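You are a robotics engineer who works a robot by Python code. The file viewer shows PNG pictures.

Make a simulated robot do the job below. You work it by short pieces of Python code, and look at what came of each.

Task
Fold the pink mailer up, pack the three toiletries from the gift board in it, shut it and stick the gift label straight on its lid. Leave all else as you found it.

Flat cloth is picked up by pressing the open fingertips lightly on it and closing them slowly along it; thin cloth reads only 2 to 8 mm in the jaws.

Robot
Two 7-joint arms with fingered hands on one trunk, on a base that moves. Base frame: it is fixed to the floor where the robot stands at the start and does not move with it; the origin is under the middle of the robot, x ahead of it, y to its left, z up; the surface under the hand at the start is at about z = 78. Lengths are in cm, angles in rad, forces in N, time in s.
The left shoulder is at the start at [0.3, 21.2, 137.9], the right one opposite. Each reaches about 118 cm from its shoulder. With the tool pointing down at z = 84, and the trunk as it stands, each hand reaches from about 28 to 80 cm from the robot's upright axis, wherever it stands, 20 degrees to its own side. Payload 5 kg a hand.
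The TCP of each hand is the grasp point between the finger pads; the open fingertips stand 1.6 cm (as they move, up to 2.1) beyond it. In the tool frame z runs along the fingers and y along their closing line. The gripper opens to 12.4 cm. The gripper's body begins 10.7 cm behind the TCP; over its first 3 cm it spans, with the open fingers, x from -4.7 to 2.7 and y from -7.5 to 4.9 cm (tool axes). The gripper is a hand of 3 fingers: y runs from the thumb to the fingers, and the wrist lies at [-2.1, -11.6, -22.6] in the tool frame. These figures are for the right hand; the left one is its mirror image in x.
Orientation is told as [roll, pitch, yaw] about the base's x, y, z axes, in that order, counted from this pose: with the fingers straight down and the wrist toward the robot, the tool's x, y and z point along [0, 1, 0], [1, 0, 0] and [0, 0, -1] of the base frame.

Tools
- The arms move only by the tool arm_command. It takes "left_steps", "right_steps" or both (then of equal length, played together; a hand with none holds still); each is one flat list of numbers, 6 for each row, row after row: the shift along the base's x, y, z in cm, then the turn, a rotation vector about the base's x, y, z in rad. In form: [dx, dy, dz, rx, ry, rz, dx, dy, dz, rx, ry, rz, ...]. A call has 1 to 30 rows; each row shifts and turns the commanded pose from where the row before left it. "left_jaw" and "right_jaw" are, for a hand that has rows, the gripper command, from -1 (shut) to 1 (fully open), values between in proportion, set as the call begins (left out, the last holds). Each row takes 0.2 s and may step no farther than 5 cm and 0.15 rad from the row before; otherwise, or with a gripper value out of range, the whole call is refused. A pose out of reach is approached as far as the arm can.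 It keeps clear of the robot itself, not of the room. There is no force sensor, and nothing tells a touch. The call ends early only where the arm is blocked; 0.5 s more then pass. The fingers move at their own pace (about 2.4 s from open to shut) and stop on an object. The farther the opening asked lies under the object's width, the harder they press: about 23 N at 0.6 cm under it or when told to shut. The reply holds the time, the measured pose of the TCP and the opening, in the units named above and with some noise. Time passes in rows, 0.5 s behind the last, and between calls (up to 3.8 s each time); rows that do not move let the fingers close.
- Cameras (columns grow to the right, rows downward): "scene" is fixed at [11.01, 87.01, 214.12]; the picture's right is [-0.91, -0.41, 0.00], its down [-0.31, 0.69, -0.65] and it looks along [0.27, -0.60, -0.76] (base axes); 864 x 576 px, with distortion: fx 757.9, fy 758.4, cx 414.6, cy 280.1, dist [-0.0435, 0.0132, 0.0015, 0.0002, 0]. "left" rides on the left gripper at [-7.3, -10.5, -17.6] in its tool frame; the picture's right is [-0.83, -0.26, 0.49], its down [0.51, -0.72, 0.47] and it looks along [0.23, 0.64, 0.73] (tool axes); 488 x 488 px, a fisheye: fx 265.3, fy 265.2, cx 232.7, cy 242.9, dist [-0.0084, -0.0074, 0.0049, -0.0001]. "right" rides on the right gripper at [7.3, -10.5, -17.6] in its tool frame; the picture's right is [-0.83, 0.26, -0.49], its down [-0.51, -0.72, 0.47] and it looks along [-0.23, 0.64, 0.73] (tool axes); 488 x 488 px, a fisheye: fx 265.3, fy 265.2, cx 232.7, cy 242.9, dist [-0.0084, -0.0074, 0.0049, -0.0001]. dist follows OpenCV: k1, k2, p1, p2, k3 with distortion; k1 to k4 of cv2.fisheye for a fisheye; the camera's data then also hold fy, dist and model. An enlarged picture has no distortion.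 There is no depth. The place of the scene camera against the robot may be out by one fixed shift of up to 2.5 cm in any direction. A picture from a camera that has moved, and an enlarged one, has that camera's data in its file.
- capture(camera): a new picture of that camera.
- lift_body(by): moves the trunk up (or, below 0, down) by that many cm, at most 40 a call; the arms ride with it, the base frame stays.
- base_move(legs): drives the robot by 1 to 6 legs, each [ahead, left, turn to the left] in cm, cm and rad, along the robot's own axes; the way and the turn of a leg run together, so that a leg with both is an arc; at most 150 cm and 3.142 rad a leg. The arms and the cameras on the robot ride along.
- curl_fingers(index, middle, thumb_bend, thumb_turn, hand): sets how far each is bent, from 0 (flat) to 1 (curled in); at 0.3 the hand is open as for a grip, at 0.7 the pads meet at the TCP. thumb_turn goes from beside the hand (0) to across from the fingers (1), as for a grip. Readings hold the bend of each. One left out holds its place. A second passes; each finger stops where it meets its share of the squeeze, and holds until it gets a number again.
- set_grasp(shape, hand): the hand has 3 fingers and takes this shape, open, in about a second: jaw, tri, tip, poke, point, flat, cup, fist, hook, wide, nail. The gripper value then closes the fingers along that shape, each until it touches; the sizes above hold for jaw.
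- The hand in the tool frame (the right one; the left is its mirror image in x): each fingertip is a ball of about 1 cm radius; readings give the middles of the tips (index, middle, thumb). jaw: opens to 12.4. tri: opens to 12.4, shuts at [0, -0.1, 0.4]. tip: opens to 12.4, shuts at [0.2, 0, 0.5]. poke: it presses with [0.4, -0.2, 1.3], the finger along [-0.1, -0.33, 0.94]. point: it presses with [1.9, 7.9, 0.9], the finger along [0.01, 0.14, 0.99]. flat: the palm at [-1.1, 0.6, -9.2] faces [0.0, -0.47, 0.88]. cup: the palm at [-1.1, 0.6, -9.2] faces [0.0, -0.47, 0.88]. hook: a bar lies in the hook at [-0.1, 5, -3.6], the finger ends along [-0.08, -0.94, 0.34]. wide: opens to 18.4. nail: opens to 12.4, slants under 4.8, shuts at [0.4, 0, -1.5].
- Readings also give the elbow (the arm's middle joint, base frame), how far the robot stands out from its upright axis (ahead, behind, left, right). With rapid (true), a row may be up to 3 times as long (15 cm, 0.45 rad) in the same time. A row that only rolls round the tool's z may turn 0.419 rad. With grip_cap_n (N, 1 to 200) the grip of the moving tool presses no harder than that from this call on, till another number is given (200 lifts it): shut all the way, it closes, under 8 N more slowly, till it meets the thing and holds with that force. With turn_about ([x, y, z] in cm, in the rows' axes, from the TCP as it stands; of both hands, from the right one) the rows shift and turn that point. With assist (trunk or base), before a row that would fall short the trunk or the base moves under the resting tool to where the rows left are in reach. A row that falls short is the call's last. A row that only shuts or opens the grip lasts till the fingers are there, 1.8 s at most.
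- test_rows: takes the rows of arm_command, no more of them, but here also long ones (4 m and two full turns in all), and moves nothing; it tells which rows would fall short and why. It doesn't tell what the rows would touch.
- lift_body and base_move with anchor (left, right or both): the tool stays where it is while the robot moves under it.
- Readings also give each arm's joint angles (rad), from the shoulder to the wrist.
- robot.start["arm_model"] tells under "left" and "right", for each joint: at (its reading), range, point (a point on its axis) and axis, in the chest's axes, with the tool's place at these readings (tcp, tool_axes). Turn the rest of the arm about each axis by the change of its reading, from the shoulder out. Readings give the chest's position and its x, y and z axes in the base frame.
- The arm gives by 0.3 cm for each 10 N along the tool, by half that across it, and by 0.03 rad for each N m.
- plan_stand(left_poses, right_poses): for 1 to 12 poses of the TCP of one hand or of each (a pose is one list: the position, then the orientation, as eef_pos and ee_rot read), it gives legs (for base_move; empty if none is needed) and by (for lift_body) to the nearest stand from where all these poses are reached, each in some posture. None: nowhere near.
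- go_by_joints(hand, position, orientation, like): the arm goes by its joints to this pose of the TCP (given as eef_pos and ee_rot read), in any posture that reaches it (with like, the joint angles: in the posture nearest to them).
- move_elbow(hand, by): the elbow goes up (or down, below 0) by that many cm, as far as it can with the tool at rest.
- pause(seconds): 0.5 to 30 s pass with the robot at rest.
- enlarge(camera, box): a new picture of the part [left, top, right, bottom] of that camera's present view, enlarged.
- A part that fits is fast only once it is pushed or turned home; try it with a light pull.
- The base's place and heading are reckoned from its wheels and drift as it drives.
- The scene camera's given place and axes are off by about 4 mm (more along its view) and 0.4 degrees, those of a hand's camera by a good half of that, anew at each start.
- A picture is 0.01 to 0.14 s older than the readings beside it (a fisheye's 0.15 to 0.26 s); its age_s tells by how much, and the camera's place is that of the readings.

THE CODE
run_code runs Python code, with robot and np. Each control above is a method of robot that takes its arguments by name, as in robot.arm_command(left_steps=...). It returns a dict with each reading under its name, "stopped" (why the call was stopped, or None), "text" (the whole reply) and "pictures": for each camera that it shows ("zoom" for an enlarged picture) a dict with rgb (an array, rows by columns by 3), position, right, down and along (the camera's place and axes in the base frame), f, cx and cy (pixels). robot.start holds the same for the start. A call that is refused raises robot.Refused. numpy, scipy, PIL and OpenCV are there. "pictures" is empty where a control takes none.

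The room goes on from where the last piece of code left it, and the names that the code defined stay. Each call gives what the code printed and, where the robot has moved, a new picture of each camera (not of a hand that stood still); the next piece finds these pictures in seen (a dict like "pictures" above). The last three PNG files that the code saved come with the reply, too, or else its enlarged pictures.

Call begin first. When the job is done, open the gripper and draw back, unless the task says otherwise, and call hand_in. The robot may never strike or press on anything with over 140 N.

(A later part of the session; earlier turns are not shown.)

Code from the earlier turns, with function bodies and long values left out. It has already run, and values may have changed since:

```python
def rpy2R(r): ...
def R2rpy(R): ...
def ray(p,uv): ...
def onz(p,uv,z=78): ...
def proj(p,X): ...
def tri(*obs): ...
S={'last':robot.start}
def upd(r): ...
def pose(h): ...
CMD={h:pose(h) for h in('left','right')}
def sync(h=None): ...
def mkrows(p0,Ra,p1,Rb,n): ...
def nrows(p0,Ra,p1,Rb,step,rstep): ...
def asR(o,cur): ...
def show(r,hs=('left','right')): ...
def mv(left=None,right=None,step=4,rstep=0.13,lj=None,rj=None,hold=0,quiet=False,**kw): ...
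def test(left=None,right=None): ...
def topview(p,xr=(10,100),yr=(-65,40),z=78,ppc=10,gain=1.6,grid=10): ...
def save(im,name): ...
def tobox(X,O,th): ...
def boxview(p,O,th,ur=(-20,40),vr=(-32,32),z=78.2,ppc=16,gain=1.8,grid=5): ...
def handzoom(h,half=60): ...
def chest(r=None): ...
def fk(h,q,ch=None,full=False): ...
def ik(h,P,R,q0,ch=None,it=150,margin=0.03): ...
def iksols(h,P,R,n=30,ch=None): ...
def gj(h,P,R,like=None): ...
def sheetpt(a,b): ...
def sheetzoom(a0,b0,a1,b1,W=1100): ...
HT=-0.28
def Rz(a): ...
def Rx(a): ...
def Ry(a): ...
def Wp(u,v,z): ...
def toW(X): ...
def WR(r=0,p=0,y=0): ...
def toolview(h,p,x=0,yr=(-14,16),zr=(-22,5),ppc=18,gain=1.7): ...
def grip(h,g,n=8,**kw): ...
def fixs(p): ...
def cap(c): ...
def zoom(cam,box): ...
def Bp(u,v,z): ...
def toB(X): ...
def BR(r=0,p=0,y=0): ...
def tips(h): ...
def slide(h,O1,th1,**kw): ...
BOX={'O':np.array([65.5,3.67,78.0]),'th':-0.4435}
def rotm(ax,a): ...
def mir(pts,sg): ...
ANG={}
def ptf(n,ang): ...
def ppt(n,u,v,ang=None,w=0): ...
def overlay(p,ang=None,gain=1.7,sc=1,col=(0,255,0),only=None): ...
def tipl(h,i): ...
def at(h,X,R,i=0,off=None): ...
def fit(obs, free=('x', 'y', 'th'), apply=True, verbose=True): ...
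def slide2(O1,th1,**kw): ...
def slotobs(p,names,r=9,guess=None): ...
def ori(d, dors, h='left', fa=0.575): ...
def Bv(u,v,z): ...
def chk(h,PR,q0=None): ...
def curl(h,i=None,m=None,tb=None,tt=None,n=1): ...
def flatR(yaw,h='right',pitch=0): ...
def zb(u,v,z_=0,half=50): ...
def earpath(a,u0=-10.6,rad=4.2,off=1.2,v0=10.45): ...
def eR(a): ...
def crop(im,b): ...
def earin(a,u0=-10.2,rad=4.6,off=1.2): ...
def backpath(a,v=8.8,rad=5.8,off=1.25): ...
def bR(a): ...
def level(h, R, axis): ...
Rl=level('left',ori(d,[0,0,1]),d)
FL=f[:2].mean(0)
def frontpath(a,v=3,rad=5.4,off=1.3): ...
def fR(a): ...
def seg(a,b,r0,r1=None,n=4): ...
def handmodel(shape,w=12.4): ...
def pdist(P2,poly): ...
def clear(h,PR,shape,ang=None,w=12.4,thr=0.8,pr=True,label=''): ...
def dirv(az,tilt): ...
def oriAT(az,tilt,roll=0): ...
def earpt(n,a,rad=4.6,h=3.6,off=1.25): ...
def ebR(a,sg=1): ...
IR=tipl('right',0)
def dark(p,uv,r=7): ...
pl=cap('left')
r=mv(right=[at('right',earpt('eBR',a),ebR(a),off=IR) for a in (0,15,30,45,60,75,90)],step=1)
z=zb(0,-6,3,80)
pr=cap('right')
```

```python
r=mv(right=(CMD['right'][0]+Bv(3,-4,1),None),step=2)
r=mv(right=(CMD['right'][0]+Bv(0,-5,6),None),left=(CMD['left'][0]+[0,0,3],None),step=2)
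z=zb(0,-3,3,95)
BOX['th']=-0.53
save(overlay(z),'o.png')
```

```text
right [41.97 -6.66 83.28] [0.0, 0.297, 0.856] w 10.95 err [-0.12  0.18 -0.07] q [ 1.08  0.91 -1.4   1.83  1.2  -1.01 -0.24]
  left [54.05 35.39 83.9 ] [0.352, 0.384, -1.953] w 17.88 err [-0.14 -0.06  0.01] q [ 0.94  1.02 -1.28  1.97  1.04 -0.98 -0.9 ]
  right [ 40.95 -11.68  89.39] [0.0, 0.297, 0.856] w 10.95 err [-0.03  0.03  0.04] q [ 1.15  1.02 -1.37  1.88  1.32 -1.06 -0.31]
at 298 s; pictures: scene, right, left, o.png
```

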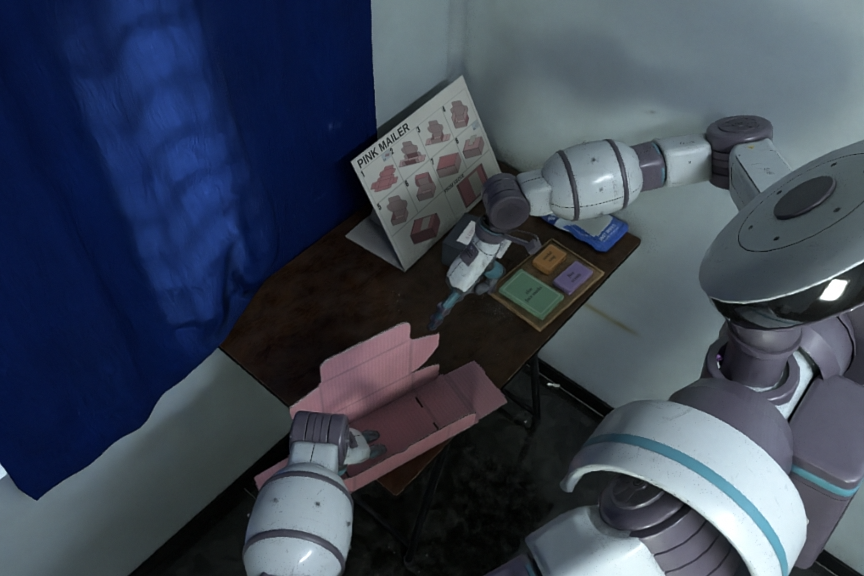

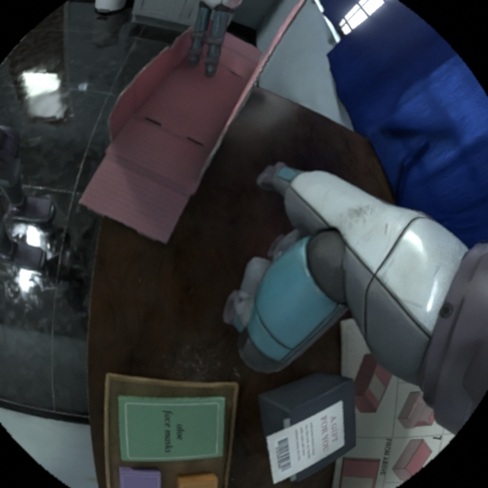

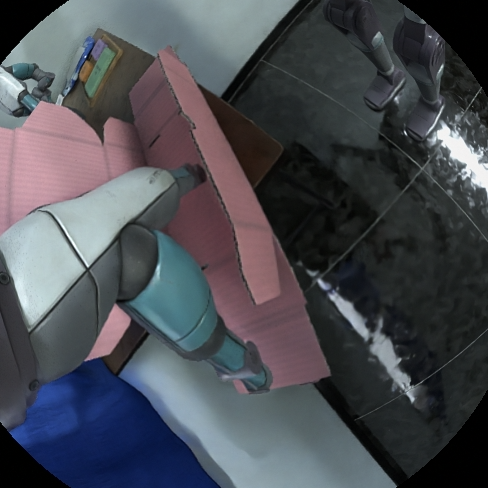

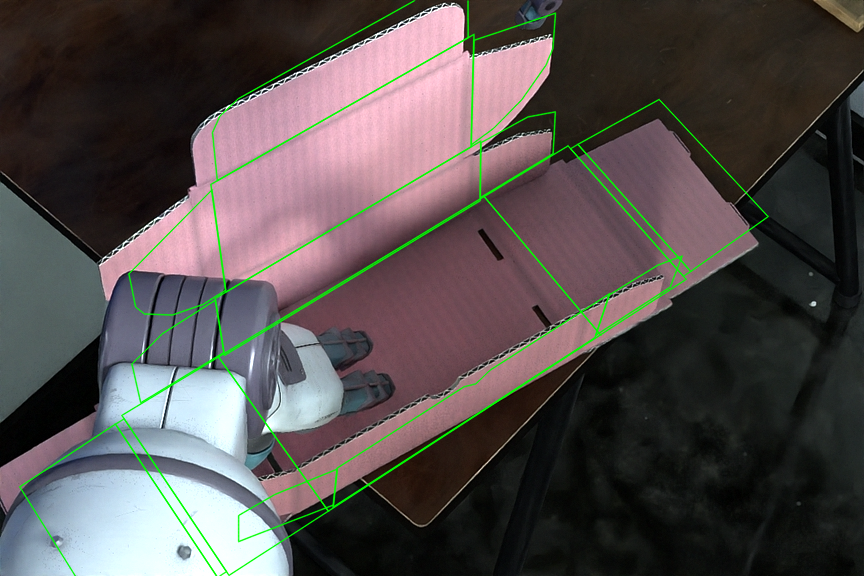

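```python
fit([(z,'base',3.6,-10.25,(490,244)),(z,'iR',6.1,-26,(659,119)),(z,'iR',-6.1,-26,(758,243)),(z,'base',-2.2,-10.25,(535,307)),(z,'oL',6.7,18.2,(96,406))])
r=mv(left=[(CMD['left'][0]+Bv(0,2,10),None)],step=3)
r=mv(left=(Bp(-3,8,16),BR(0,0,-1.35)))
r=upd(robot.set_grasp(shape='jaw',hand='left')); r=grip('left',0.6,8); print(r['left_fingertips'],r['left_gripper_width'])
z=zb(0,-3,3,95); pl=cap('left'); pr=cap('right')
save(np.hstack([overlay(z),overlay(pl,sc=576/488)]),'o.png')
```

```text
{'x': 48.423, 'y': 20.989, 'th': -0.596} res [0.02 0.09 0.05 0.04 0.02] W [43.1  16.65 78.  ] -0.316
  left [55.1  37.13 93.9 ] [0.352, 0.384, -1.953] w 17.88 err [-0.21  0.03  0.01] q [ 1.03  1.1  -1.2   2.07  1.18 -1.1  -0.92]
  left [50.28 29.19 93.92] [-0.001, -0.005, -1.945] w 17.88 err [-0.15 -0.1  -0.08] q [ 1.01  0.98 -1.14  1.89  1.69 -1.11 -0.97]
[[-0.78, 5.86, 0.57], [1.62, 5.97, 0.47], [0.01, -5.99, 0.39]] 10.09
at 304 s; pictures: scene, left, o.png
```

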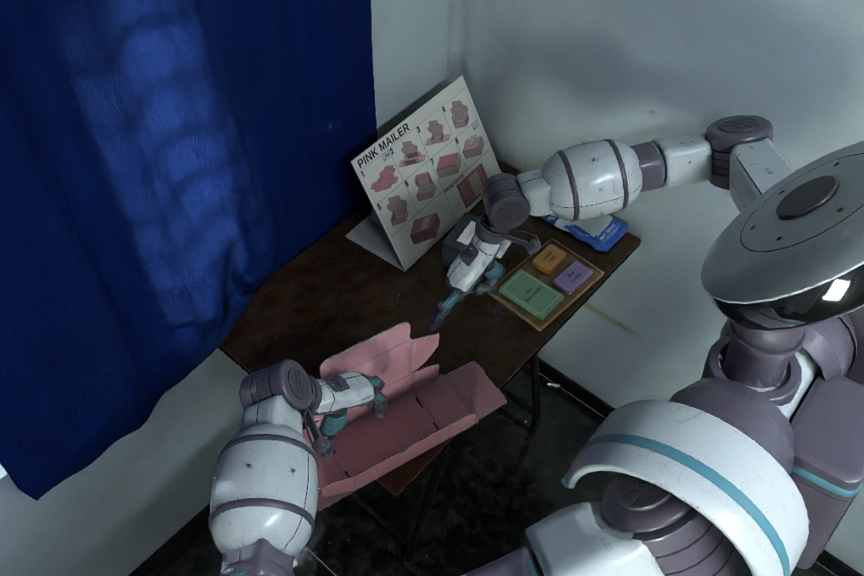

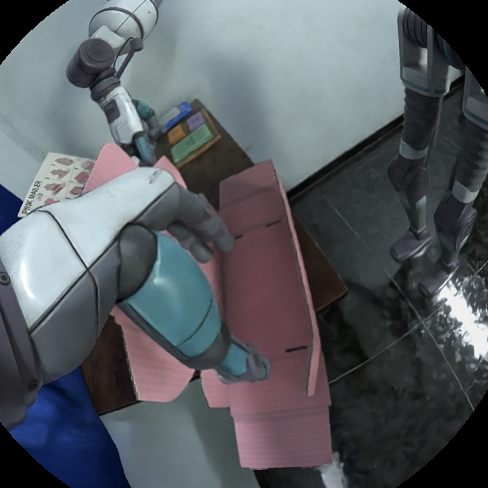

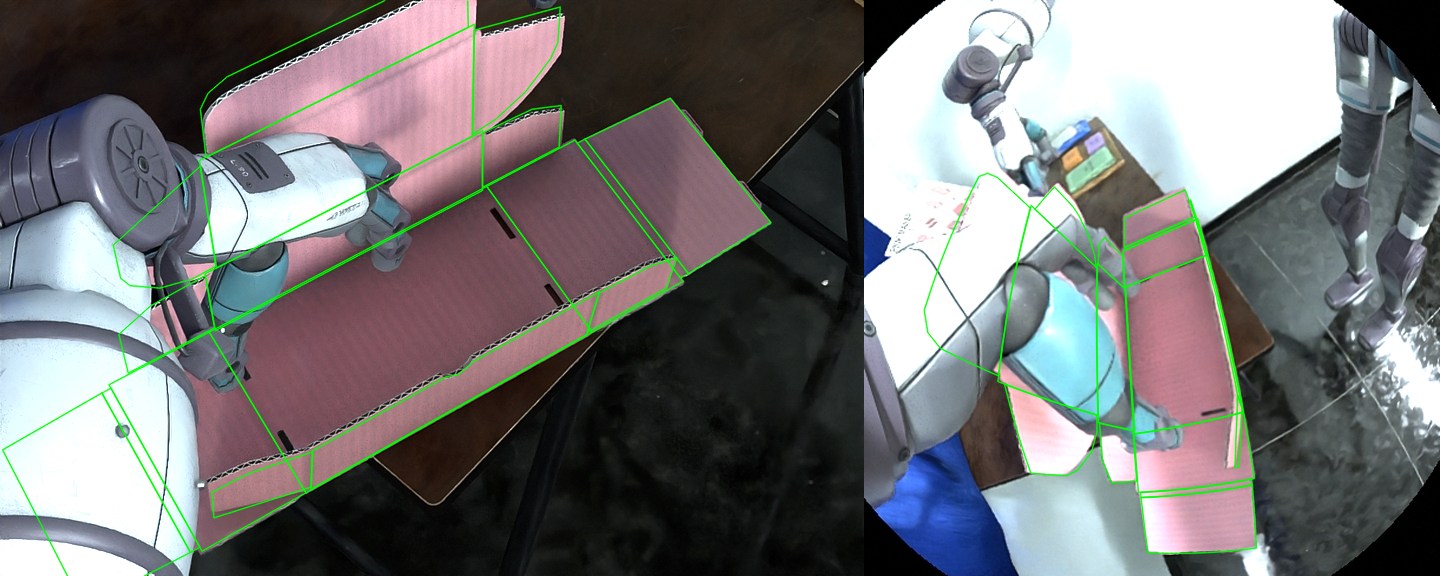

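```python
ANG.update(F=85,B=91.5,lid=1,eFL=18)
r=grip('left',0.2,6)
PRl=(Bp(-1,1.2,1.6),BR(0,0,-1.4)); clear('left',PRl,'jaw',w=7.4)
r=mv(left=[(Bp(-1,1.2,12),PRl[1]),(Bp(-1,1.2,2.6),PRl[1])],step=3)
r=mv(left=PRl,step=0.5)
r=mv(right=[at('right',Bp(10.5,-20,7),ebR(0),off=IR),at('right',earpt('eBR',-18),ebR(0),off=IR)],step=2.5)
r=mv(right=[at('right',earpt('eBR',a,4.9,3.2),ebR(a),off=IR) for a in (0,15,30,45)],step=0.8)
z=zb(0,-6,3,80); pr=cap('right')
save(np.hstack([overlay(z,{**ANG,'eBR':45}),overlay(pr,{**ANG,'eBR':45},sc=576/488)]),'o.png')
```

```text
[('index', 'base', -0.33), ('index', 'table', -0.09), ('middle', 'base', -0.33), ('middle', 'table', -0.09), ('thumb', 'base', -0.12), ('thumb', 'table', 0.12)]
  left [48.13 22.53 80.51] [-0.003, -0.003, -1.991] w 7.48 err [-0.14 -0.01 -0.09] q [ 0.92  0.8  -1.25  1.72  1.57 -0.99 -1.04]
  left [48.1  22.56 79.89] [-0.003, -0.005, -1.991] w 7.48 err [-0.17  0.02  0.29] q [ 0.91  0.79 -1.25  1.7   1.57 -0.99 -1.05]
  right [43.28 -7.34 81.45] [0.004, 0.215, 1.055] w 10.95 err [-0.15  0.24  0.05] q [ 1.08  0.9  -1.41  1.74  1.38 -0.94 -0.59]
  right [37.03 -3.84 80.97] [-0.003, 0.212, 0.883] w 11.36 err [0.01 0.17 0.11] q [ 0.98  0.98 -1.4   1.94  1.12 -0.89 -0.21]
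at 314 s; pictures: scene, right, left, o.png
```

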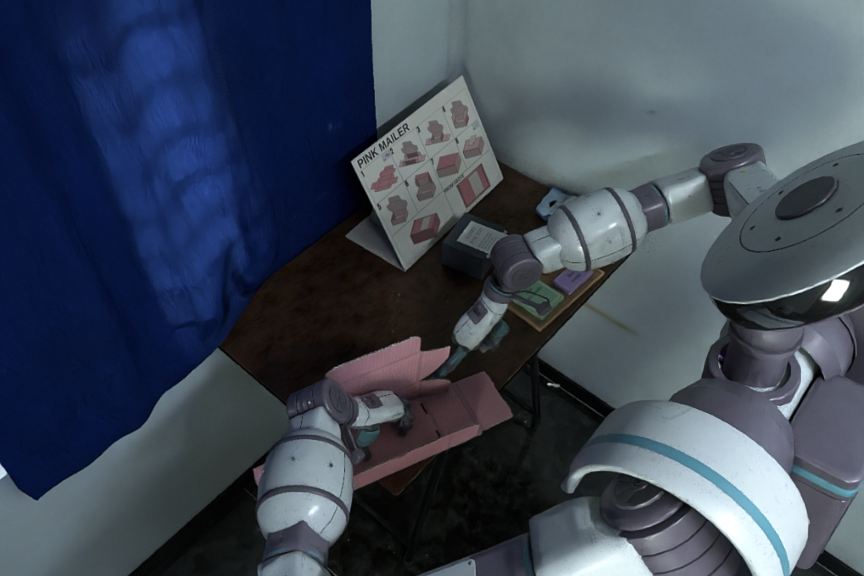

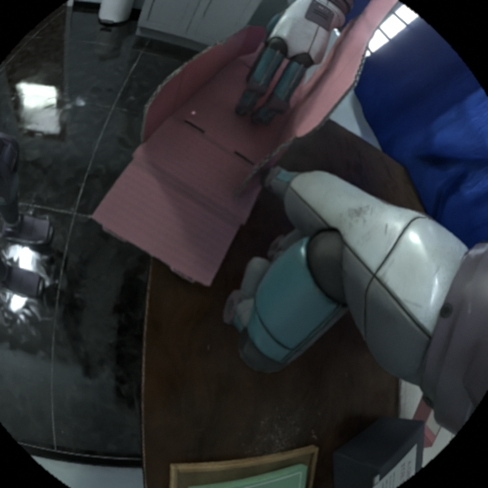

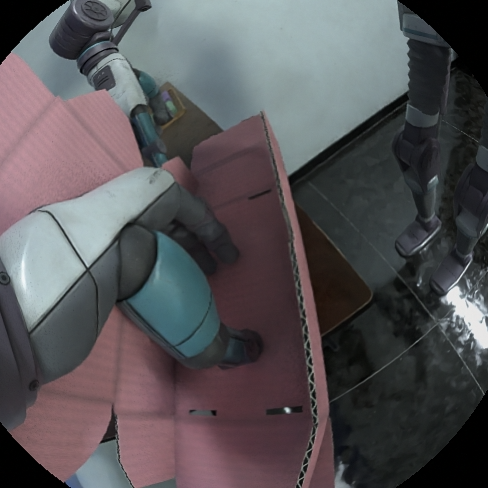

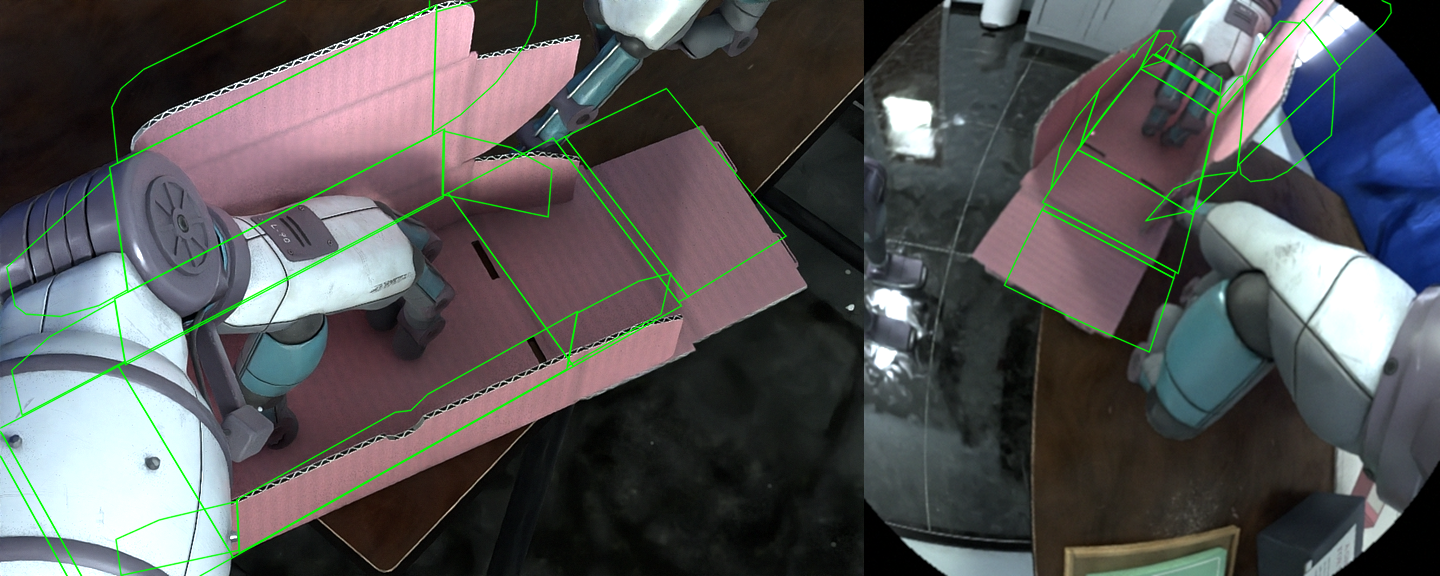

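```python
r=mv(right=(CMD['right'][0]+Bv(2.5,-2,0.5),None),step=1.5)
r=mv(right=(CMD['right'][0]+Bv(0,-7,7),None),step=3)
z=zb(0,-6,3,80)
BOX['th']-=0.11
save(overlay(z),'o.png'); print(S['last']['left_fingertips'],tips('left')[:,2])
```

```text
right [37.7  -6.98 81.5 ] [0.0, 0.209, 0.889] w 10.88 err [-0.27  0.09  0.14] q [ 1.01  1.   -1.41  1.9   1.2  -0.87 -0.3 ]
  right [ 33.88 -12.67  88.34] [-0.004, 0.209, 0.888] w 10.95 err [-0.16  0.2  -0.02] q [ 1.04  1.19 -1.35  2.01  1.34 -0.91 -0.39]
[[-0.73, 4.65, 0.42], [1.48, 4.6, 0.36], [0.0, -4.61, 0.28]] [79.33 79.39 79.45]
at 316 s; pictures: scene, right, left, o.png
```

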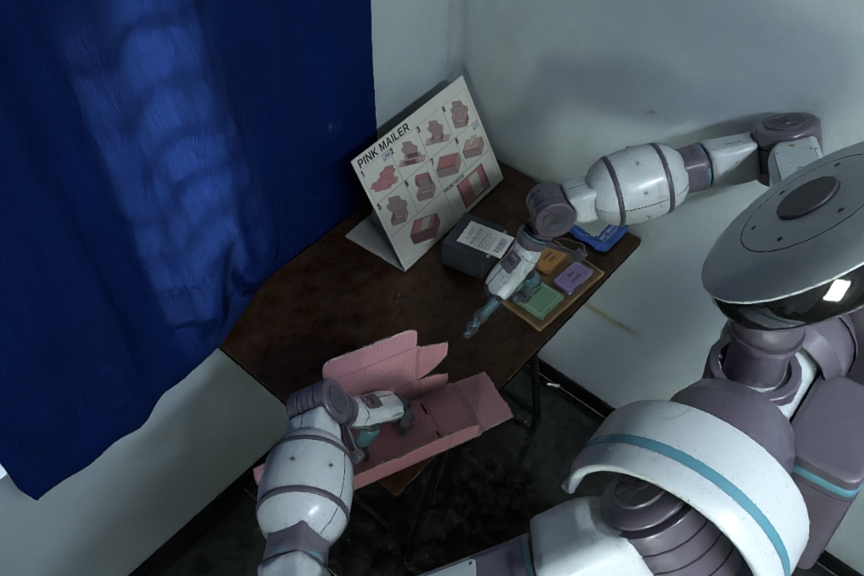

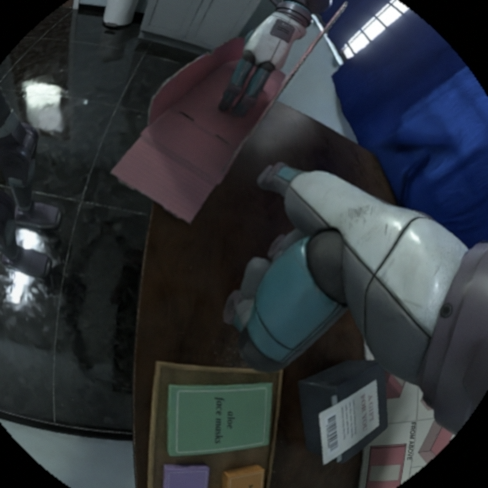

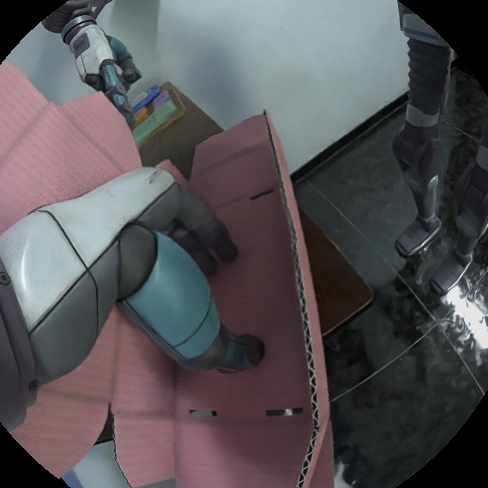

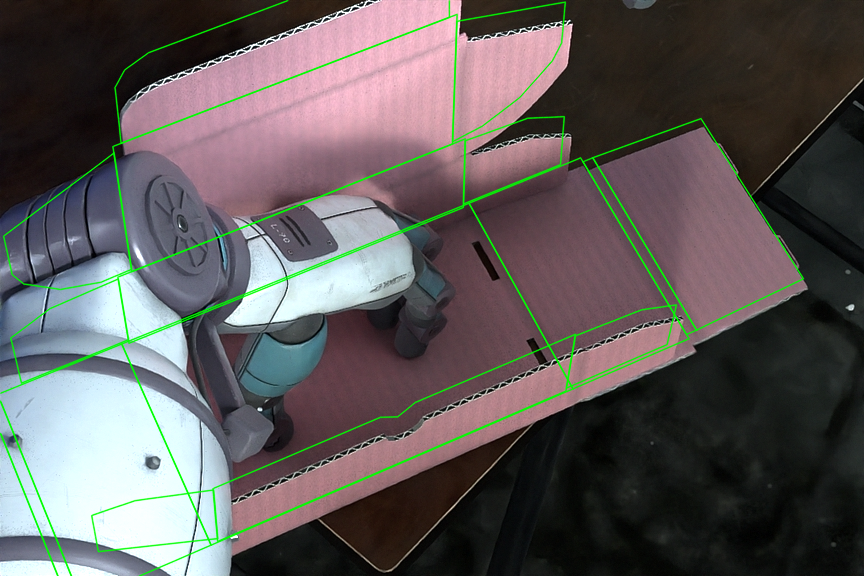

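```python
print(toW(S['last']['right_elbow']))
pl=cap('left')
fit([(z,'base',3.6,-10.25,(485,261)),(z,'iR',6.1,-26,(703,126)),(z,'iR',-6.1,-26,(807,287)),(z,'base',-2.2,-10.25,(531,340))]+slotobs(pl,['LF'],22,{'LF':(284,411)}))
r=mv(right=(CMD['right'][0]+Rz(HT)@np.array([4,5,7]),None))
r=upd(robot.move_elbow(hand='right',by=-25)); show(r,('right',)); print(toW(r['right_elbow']))
def sideR(h,tilt,yaw=0):
    sg=1 if h=='right' else -1; t=np.radians(tilt)
    zt=np.array([0,sg*np.cos(t),-np.sin(t)]); yt=np.array([1.,0,0]); xt=np.cross(yt,zt)
    return Rz(BOX['th']+yaw)@np.stack([xt,yt,zt],1)
Rs=sideR('right',30); print(Rs)
for v,w in((-24,12.4),(-15.5,12.4),(-14.8,6),(-11.6,1.5),(-8.3,1.5)):
    PR=(Bp(0,v,3.8),Rs); chk('right',PR); clear('right',PR,'jaw',{'eBR':{-24:0,-15.5:0,-14.8:45,-11.6:90,-8.3:130}[v],'eFR':{-24:0,-15.5:0,-14.8:45,-11.6:90,-8.3:130}[v]},w=w)
t=test(right=[(Bp(0,-23,12),Rs),(Bp(0,-23,4),Rs),(Bp(0,-8,4),Rs)])
```

```text
[  7.41 -56.2  125.05]
{'x': 47.893, 'y': 21.596, 'th': -0.699} res [0.13 0.06 0.02 0.06 0.11] W [42.42 17.08 78.  ] -0.419
  right [39.34 -9.01 95.34] [0.0, 0.214, 0.887] w 10.95 err [ 0.07  0.16 -0.02] q [ 1.17  1.09 -1.32  2.01  1.38 -1.05 -0.3 ]
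  right [39.2  -8.95 95.19] [0.001, 0.207, 0.888] w 10.95 err [-0.07  0.22 -0.17] q [ 0.46  0.61 -0.28  2.01  1.02 -1.71 -0.55]
[  6.44 -40.   100.83]
[[ 0.32  0.77  0.56]
 [ 0.38 -0.64  0.66]
 [ 0.87  0.   -0.5 ]]
right e 0.0 q [-0.36 -0.11  0.2   2.1   0.95 -0.78  0.15] mg 0.29 elbow [-55.04 -52.74  16.  ] wrist [-11.58 -44.6   13.23]
 []
right e 0.0 q [-0.31 -0.17  0.07  2.06  0.75 -0.72  0.25] mg 0.23 elbow [-54.08 -48.41  15.41] wrist [-11.58 -36.1   13.23]
 [('index', 'eBR', -1.05), ('middle', 'eBR', -0.6), ('thumb', 'eFR', -0.98)]
right e 0.0 q [-0.3  -0.18  0.06  2.06  0.73 -0.71  0.25] mg 0.22 elbow [-53.99 -48.03  15.38] wrist [-11.58 -35.4   13.23]
 [('index', 'eBR', -0.63), ('middle', 'eBR', 0.23), ('middle', 'oR', 0.8), ('thumb', 'eFR', -0.33)]
right e 0.0 q [-0.28 -0.21  0.02  2.03  0.66 -0.69  0.29] mg 0.19 elbow [-53.55 -46.24  15.26] wrist [-11.58 -32.2   13.23]
 [('index', 'eBR', -1.02), ('middle', 'eBR', 0.18), ('middle', 'oR', 0.78), ('thumb', 'eFR', -0.48)]
right e 0.0 q [-0.26 -0.24 -0.02  2.    0.59 -0.67  0.32] mg 0.17 elbow [-53.04 -44.39  15.2 ] wrist [-11.58 -28.9   13.23]
 [('index', 'eBR', -0.47), ('middle', 'base', 0.78), ('middle', 'eBR', 0.48), ('thumb', 'eFR', 0.04)]
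every row is in reach
right fingertips at the last pose, as now bent (base frame): [[50.7, 6.5, 84.8], [38.8, 11.6, 83.7], [39.9, 12.8, 85.2]]
at 320 s; pictures: scene, right
```

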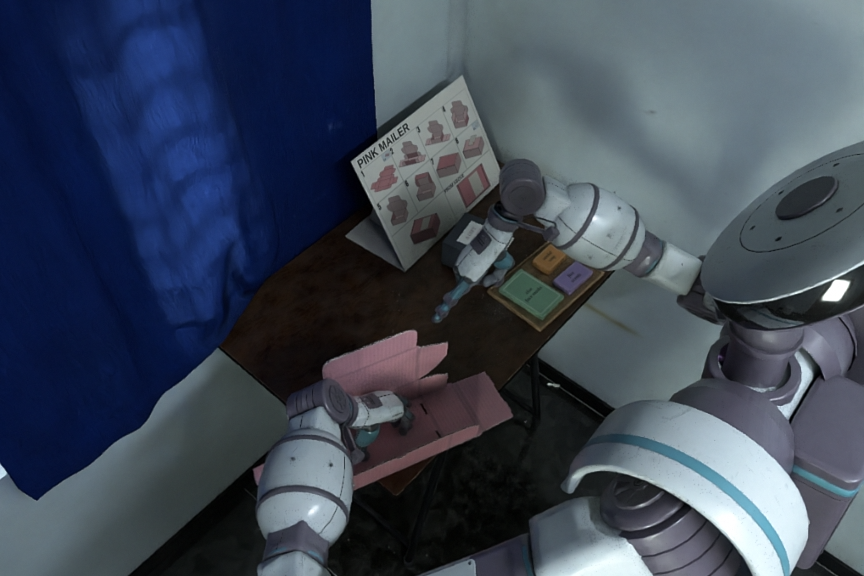

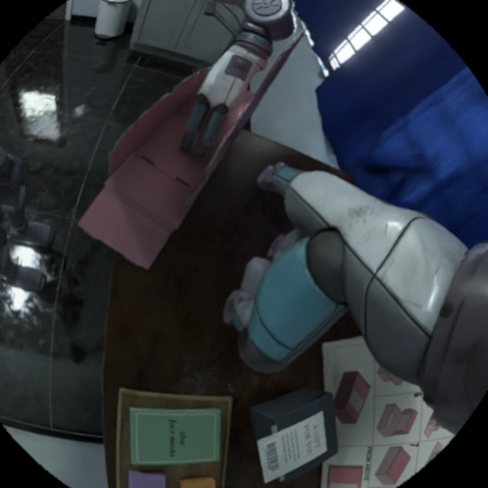

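```python
Rs=sideR('right',22)
r=mv(right=(Bp(0,-24,13),Rs))
r=upd(robot.set_grasp(shape='wide',hand='right')); r=upd(robot.pause(seconds=1.5)); r=grip('right',0.85,6); print(r['right_fingertips'],r['right_gripper_width'])
r=mv(right=[(Bp(0,-21,3.8),Rs)],step=3)
print([toB(t) for t in tips('right')])
r=mv(right=[(Bp(0,-14.6,3.6),Rs)],step=2)
print([toB(t) for t in tips('right')])
z=zb(0,-8,3,80); pr=cap('right')
save(np.hstack([overlay(z),overlay(pr,sc=576/488)]),'o.png')
```

```text
right [32.48  3.24 91.1 ] [1.185, 0.002, -0.698] w 10.95 err [0.02 0.02 0.1 ] q [-0.4   0.13  0.09  2.25  0.95 -0.63  0.51]
[[0.82, 9.44, -1.22], [-1.6, 9.52, -1.11], [0.13, -9.6, -1.27]] 17.04
  right [34.31  5.56 81.75] [1.186, 0.002, -0.698] w 17.04 err [-0.08  0.05 -0.05] q [-0.36  0.27 -0.11  2.02  1.   -0.34  0.46]
[array([  9.35, -21.83,   4.95]), array([  9.43, -22.64,   2.66]), array([ -9.69, -22.15,   4.37])]
  right [38.4  10.47 81.62] [1.185, 0.001, -0.693] w 17.04 err [-0.1   0.05  0.02] q [-0.28  0.19 -0.18  1.99  0.78 -0.36  0.61]
[array([  9.33, -15.39,   4.83]), array([  9.41, -16.2 ,   2.55]), array([ -9.76, -15.89,   4.09])]
at 330 s; pictures: scene, right, left, o.png
```

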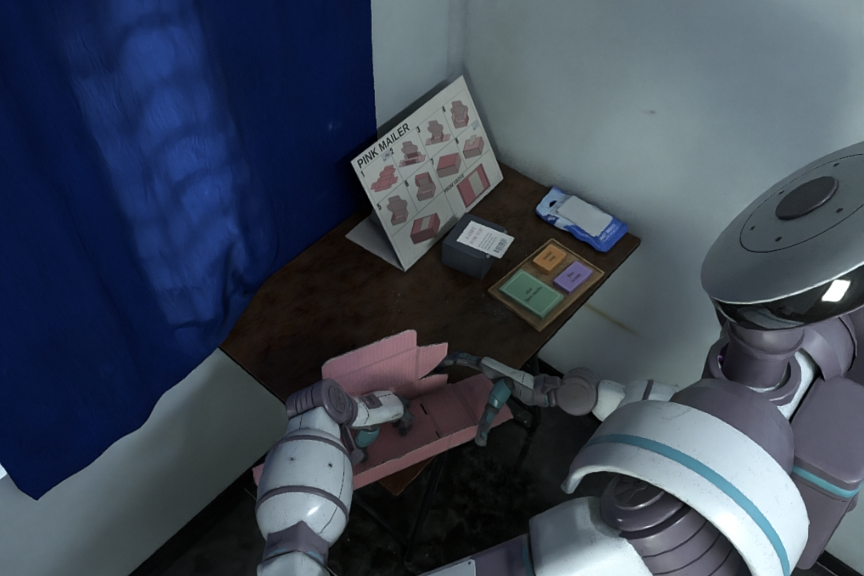

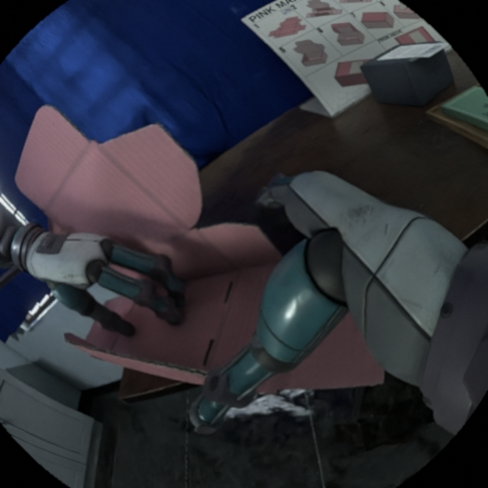

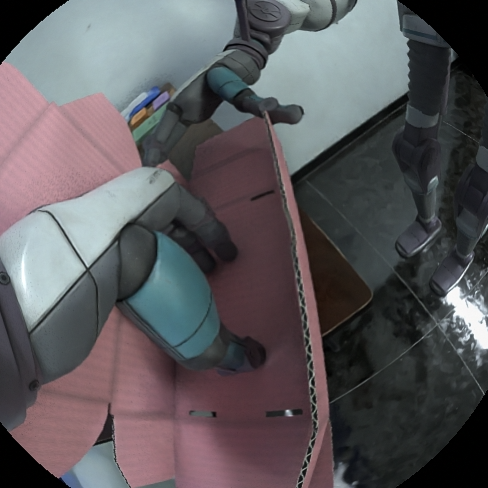

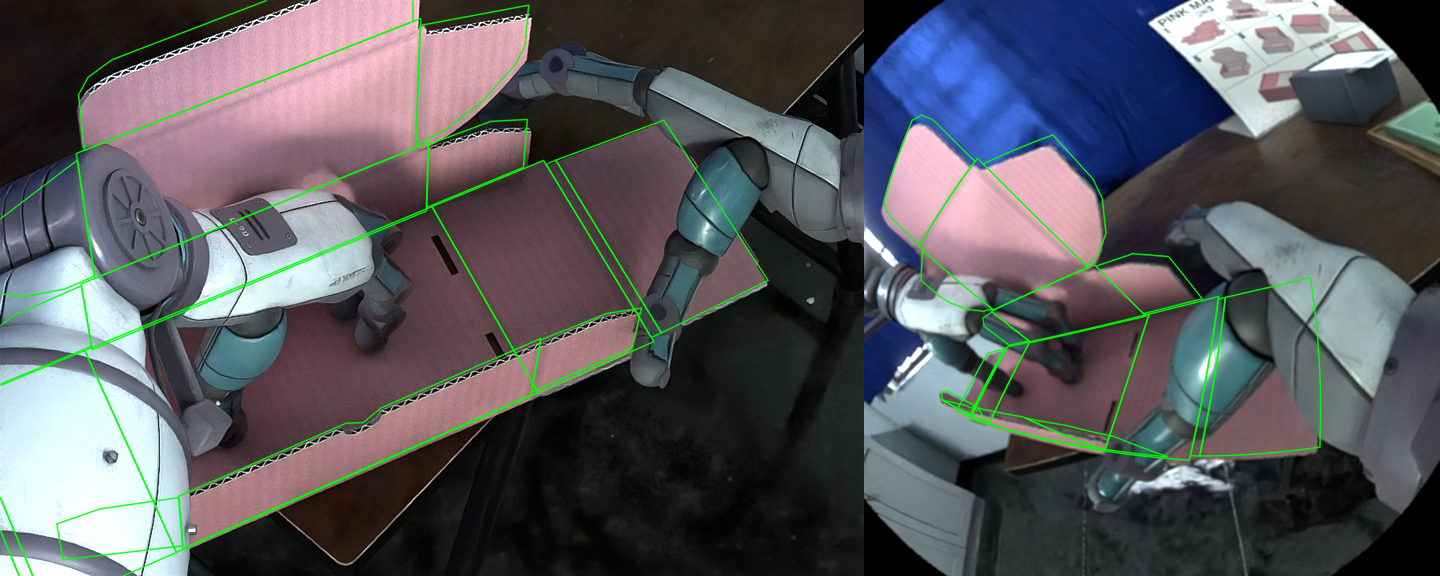

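```python
def wj(w): return w/9.2-1
for w,v in ((13.5,-15.5),(11,-15.8),(8.5,-15.7),(6,-15.2)):
    r=mv(right=(Bp(0,v,3.6),Rs),rj=wj(w),hold=3,quiet=True); print(w,r['right_gripper_width'],[toB(t) for t in tips('right')])
z=zb(0,-8,3,80); pr=cap('right')
A={**ANG,'eBR':45,'eFR':45}
save(np.hstack([overlay(z,A),overlay(pr,A,sc=576/488)]),'o.png')
```

```text
13.5 13.9 [array([  7.01, -14.89,   4.3 ]), array([  7.21, -15.76,   2.  ]), array([ -7.76, -15.62,   3.7 ])]
11 9.2 [array([  5.11, -15.19,   4.3 ]), array([  5.06, -16.1 ,   2.09]), array([ -5.92, -15.62,   3.52])]
8.5 8.46 [array([  5.42, -14.97,   4.29]), array([  4.97, -15.88,   2.04]), array([ -5.54, -15.39,   3.61])]
6 5.3 [array([  3.42, -14.63,   4.14]), array([  3.88, -15.57,   1.95]), array([ -2.75, -15.13,   3.58])]
at 336 s; pictures: scene, right, o.png
```

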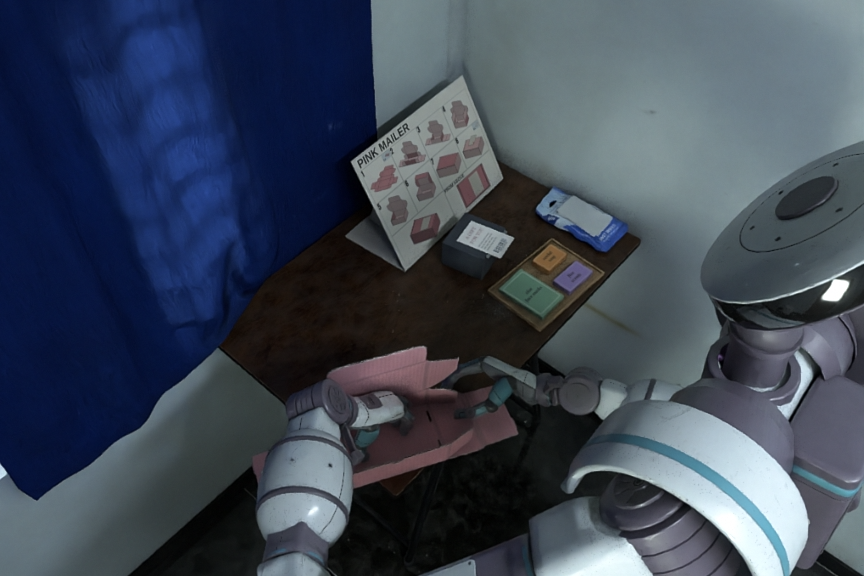

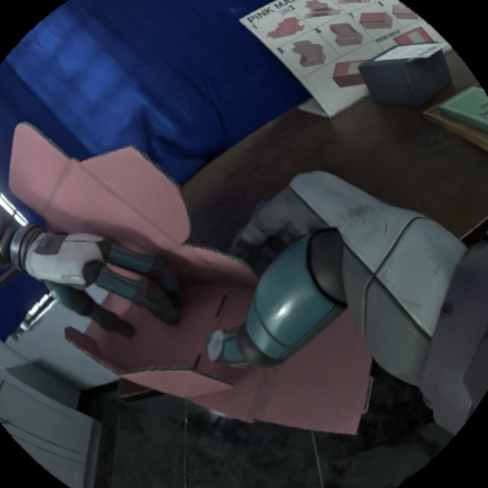

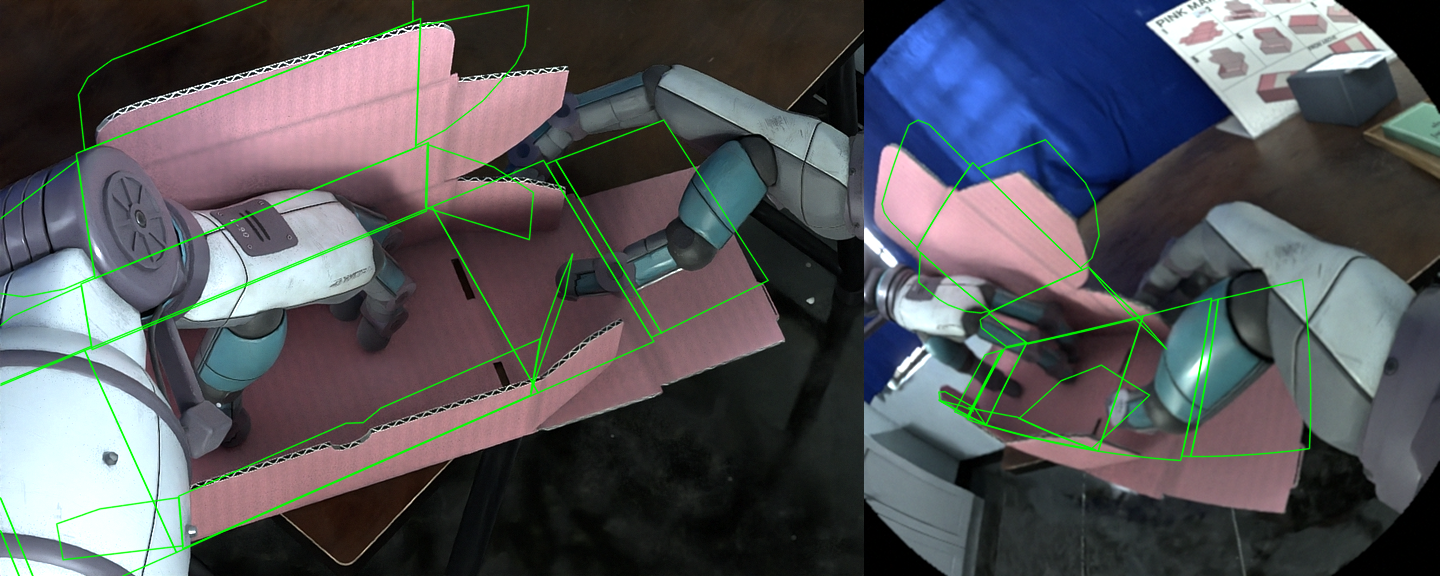

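```python
r=mv(right=(CMD['right'][0]+Bv(1.5,-2,0.3),None),step=1)
r=mv(right=(CMD['right'][0]+Bv(-0.5,-7,3),None),step=2)
r=mv(right=(CMD['right'][0]+Bv(2,-1,8),None),step=3)
r=mv(left=(CMD['left'][0]+[0,0,1.5],None),step=1,hold=2)
BOX['th']-=0.13
z=zb(0,-4,3,90); pl=cap('left')
save(np.hstack([overlay(z),overlay(pl,sc=576/488)]),'o.png')
```

```text
right [37.9   7.49 81.94] [1.186, 0.001, -0.698] w 6.0 err [-0.08  0.03  0.04] q [-0.28  0.25 -0.16  1.99  0.83 -0.35  0.63]
  right [33.07  2.53 84.95] [1.186, 0.001, -0.698] w 6.0 err [-0.03  0.11  0.05] q [-0.38  0.39 -0.1   2.09  0.93 -0.32  0.65]
  right [33.98  0.53 93.01] [1.184, 0.003, -0.698] w 6.0 err [-0.    0.16  0.11] q [-0.36  0.35  0.02  2.25  0.85 -0.53  0.78]
  left [48.21 22.55 81.05] [0.003, -0.001, -1.998] w 7.64 err [-0.06  0.01 -0.05] q [ 0.92  0.8  -1.24  1.73  1.56 -1.   -1.04]
at 341 s; pictures: scene, right, left, o.png
```

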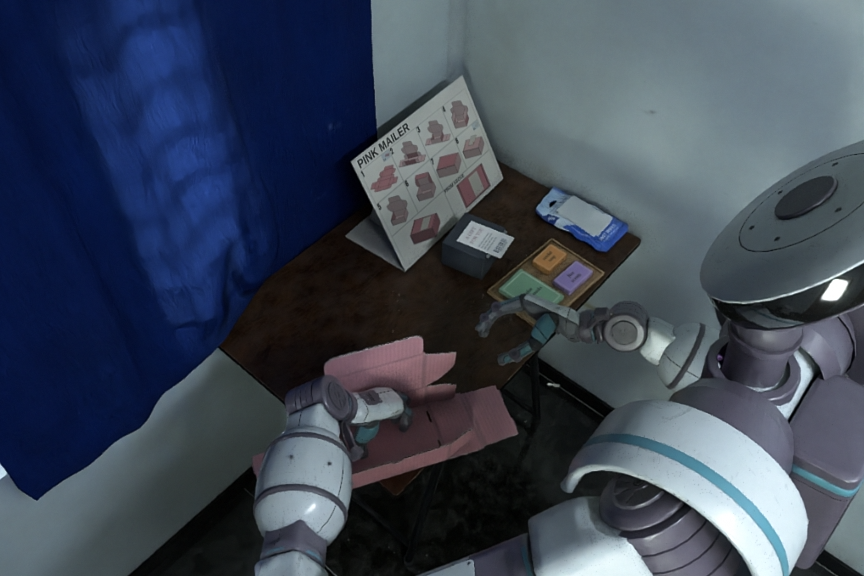

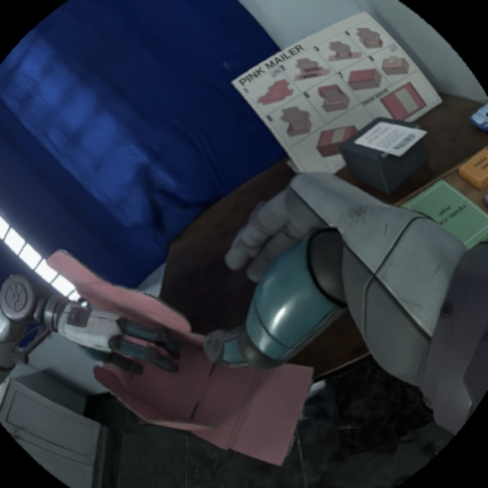

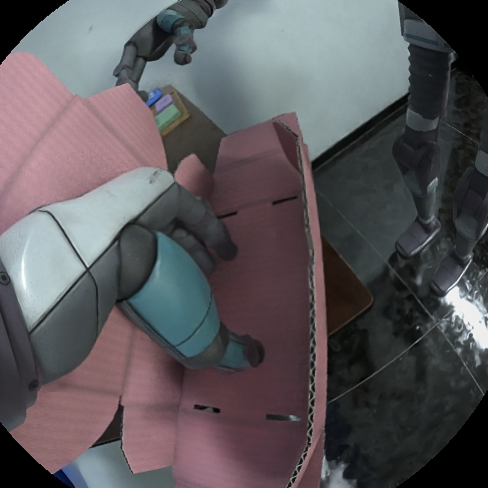

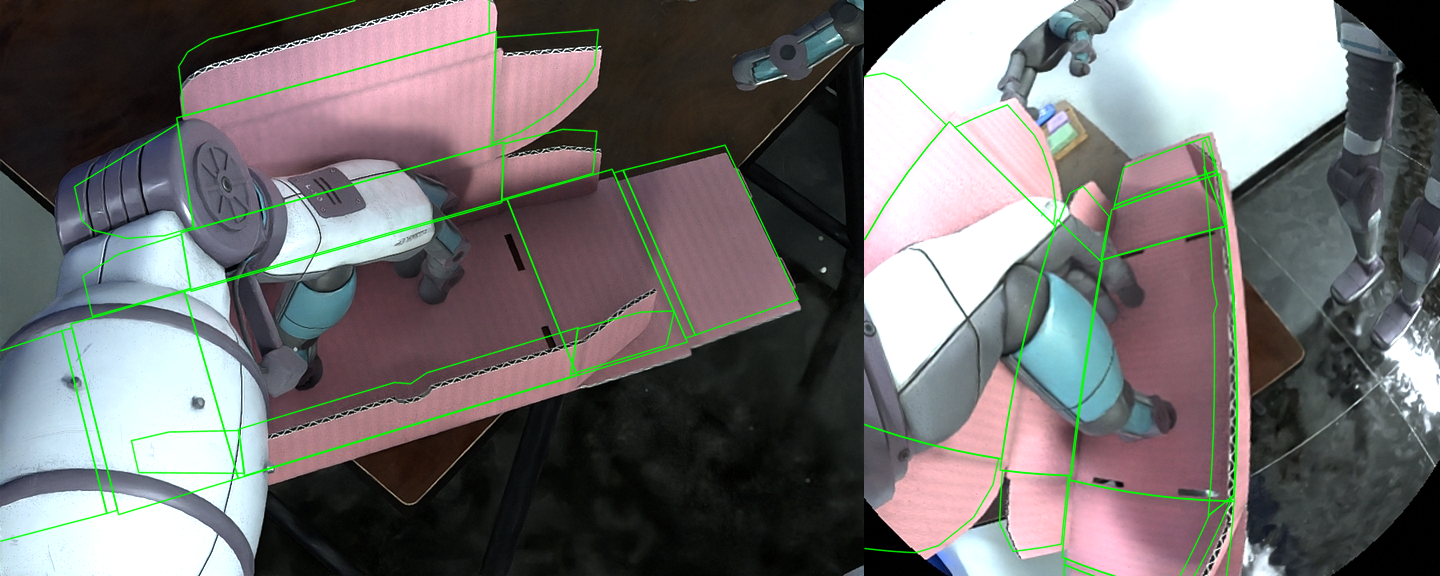

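```python
fit([(z,'base',3.6,-10.25,(514,252)),(z,'iR',6.1,-26,(727,153)),(z,'iR',-6.1,-26,(801,309)),(z,'base',-2.2,-10.25,(546,327))]+slotobs(pl,['LF','LB'],18,{'LF':(284,417),'LB':(207,408)}))
fit([(z,'dR',24.3,-16.2,(601,49)),(z,'lid',27.15,-9.65,(500,50)),(z,'eBR',12.3,-16.8,(601,152)),(z,'eFR',-12.15,-16.8,(657,290)),(z,'F',-14,1,(396,400)),(z,'F',-14,-1,(424,391))],free=('B','F','eBR','eFR'))
print(toB(CMD['left'][0]),R2rpy(CMD['left'][1])[2]-BOX['th'])
r=mv(left=(Bp(-0.5,0.5,2.6),BR(0,0,-1.15)),lj=1,hold=6,step=1,rstep=0.05)
r=mv(left=(Bp(-0.55,0.3,2.15),BR(0,0,-0.93)),step=1,rstep=0.04)
print([toB(t) for t in tips('left')])
r=slide('left',Wp(44,14.5,0),BOX['th']+0.3,step=0.6,rstep=0.03)
z=zb(0,-4,3,90); pl=cap('left')
save(np.hstack([overlay(z),overlay(pl,sc=576/488)]),'o.png')
```

```text
{'x': 47.603, 'y': 22.123, 'th': -0.835} res [0.17 0.09 0.09 0.12 0.38 0.28] W [42.   17.51 78.  ] -0.555
{'B': 93.652, 'F': 81.326, 'eBR': 6.477, 'eFR': 22.942} res [0.21 0.11 0.12 0.15 0.05 0.31] W [42.   17.51 78.  ] -0.555
[0.14 0.78 3.1 ] -1.1608516945753342
  left [47.41 22.76 80.57] [0.0, -0.002, -1.991] w 11.85 err [-0.23 -0.07 -0.03] q [ 0.91  0.81 -1.25  1.74  1.55 -0.99 -1.03]
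  left [47.4  22.61 80.12] [0.001, -0.004, -1.766] w 11.85 err [-0.06 -0.12 -0.03] q [ 0.87  0.84 -1.23  1.8   1.41 -0.86 -0.76]
[array([ 2.96, -6.08,  1.74]), array([ 4.95, -4.58,  1.65]), array([-4.79,  6.  ,  1.84])]
  left [48.3  19.13 80.23] [-0.001, -0.003, -1.47] w 11.83 err [-0.07 -0.08  0.08] q [ 0.83  0.8  -1.22  1.84  1.11 -0.8  -0.29]
at 346 s; pictures: scene, left, o.png
```

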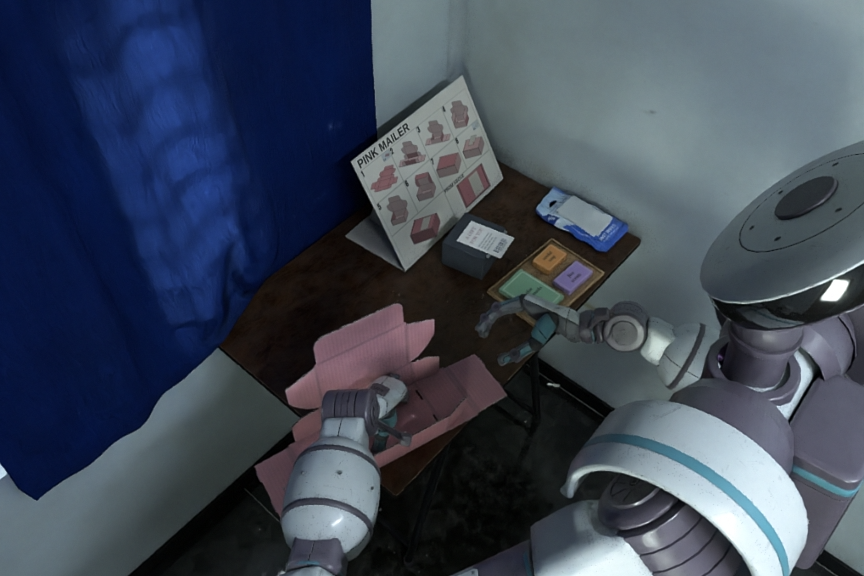

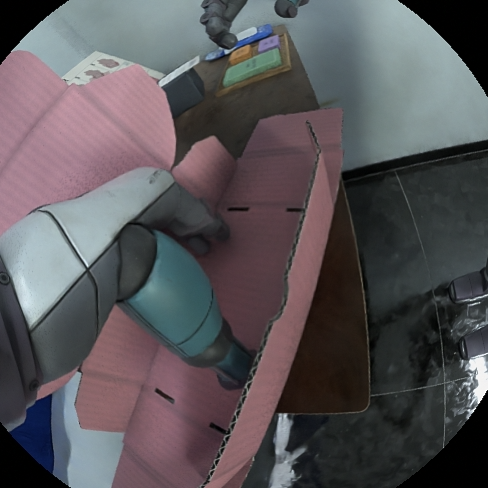

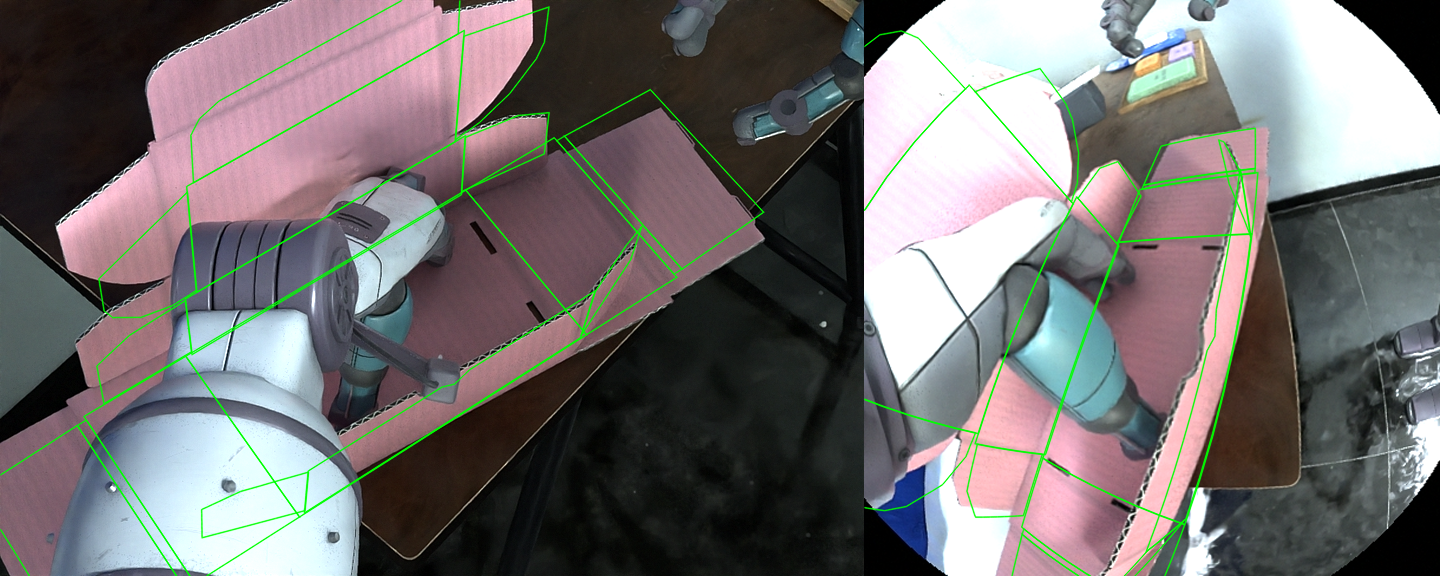

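```python
r=slide('left',Wp(46.5,12.5,0),HT+0.06,step=0.6,rstep=0.03)
z=zb(0,-4,3,90); pl=cap('left')
fit(slotobs(pl,['RB','LB','LF'],14,{'RB':(238,209),'LB':(164,395),'LF':(218,428)}))
save(np.hstack([overlay(z),overlay(pl,sc=576/488)]),'o.png')
print([toB(t) for t in tips('left')])
```

```text
left [49.8  16.42 80.16] [0.001, 0.001, -1.152] w 11.83 err [-0.27 -0.06  0.01] q [ 0.75  0.72 -1.13  1.86  0.76 -0.87  0.16]
{'x': 50.978, 'y': 16.878, 'th': -0.312} res [0.19 0.1  0.06] W [46.69 13.4  78.  ] -0.032
[array([ 3.03, -6.71,  1.74]), array([ 5.04, -5.11,  1.7 ]), array([-5.78,  4.61,  1.92])]
at 349 s; pictures: scene, left, o.png
```

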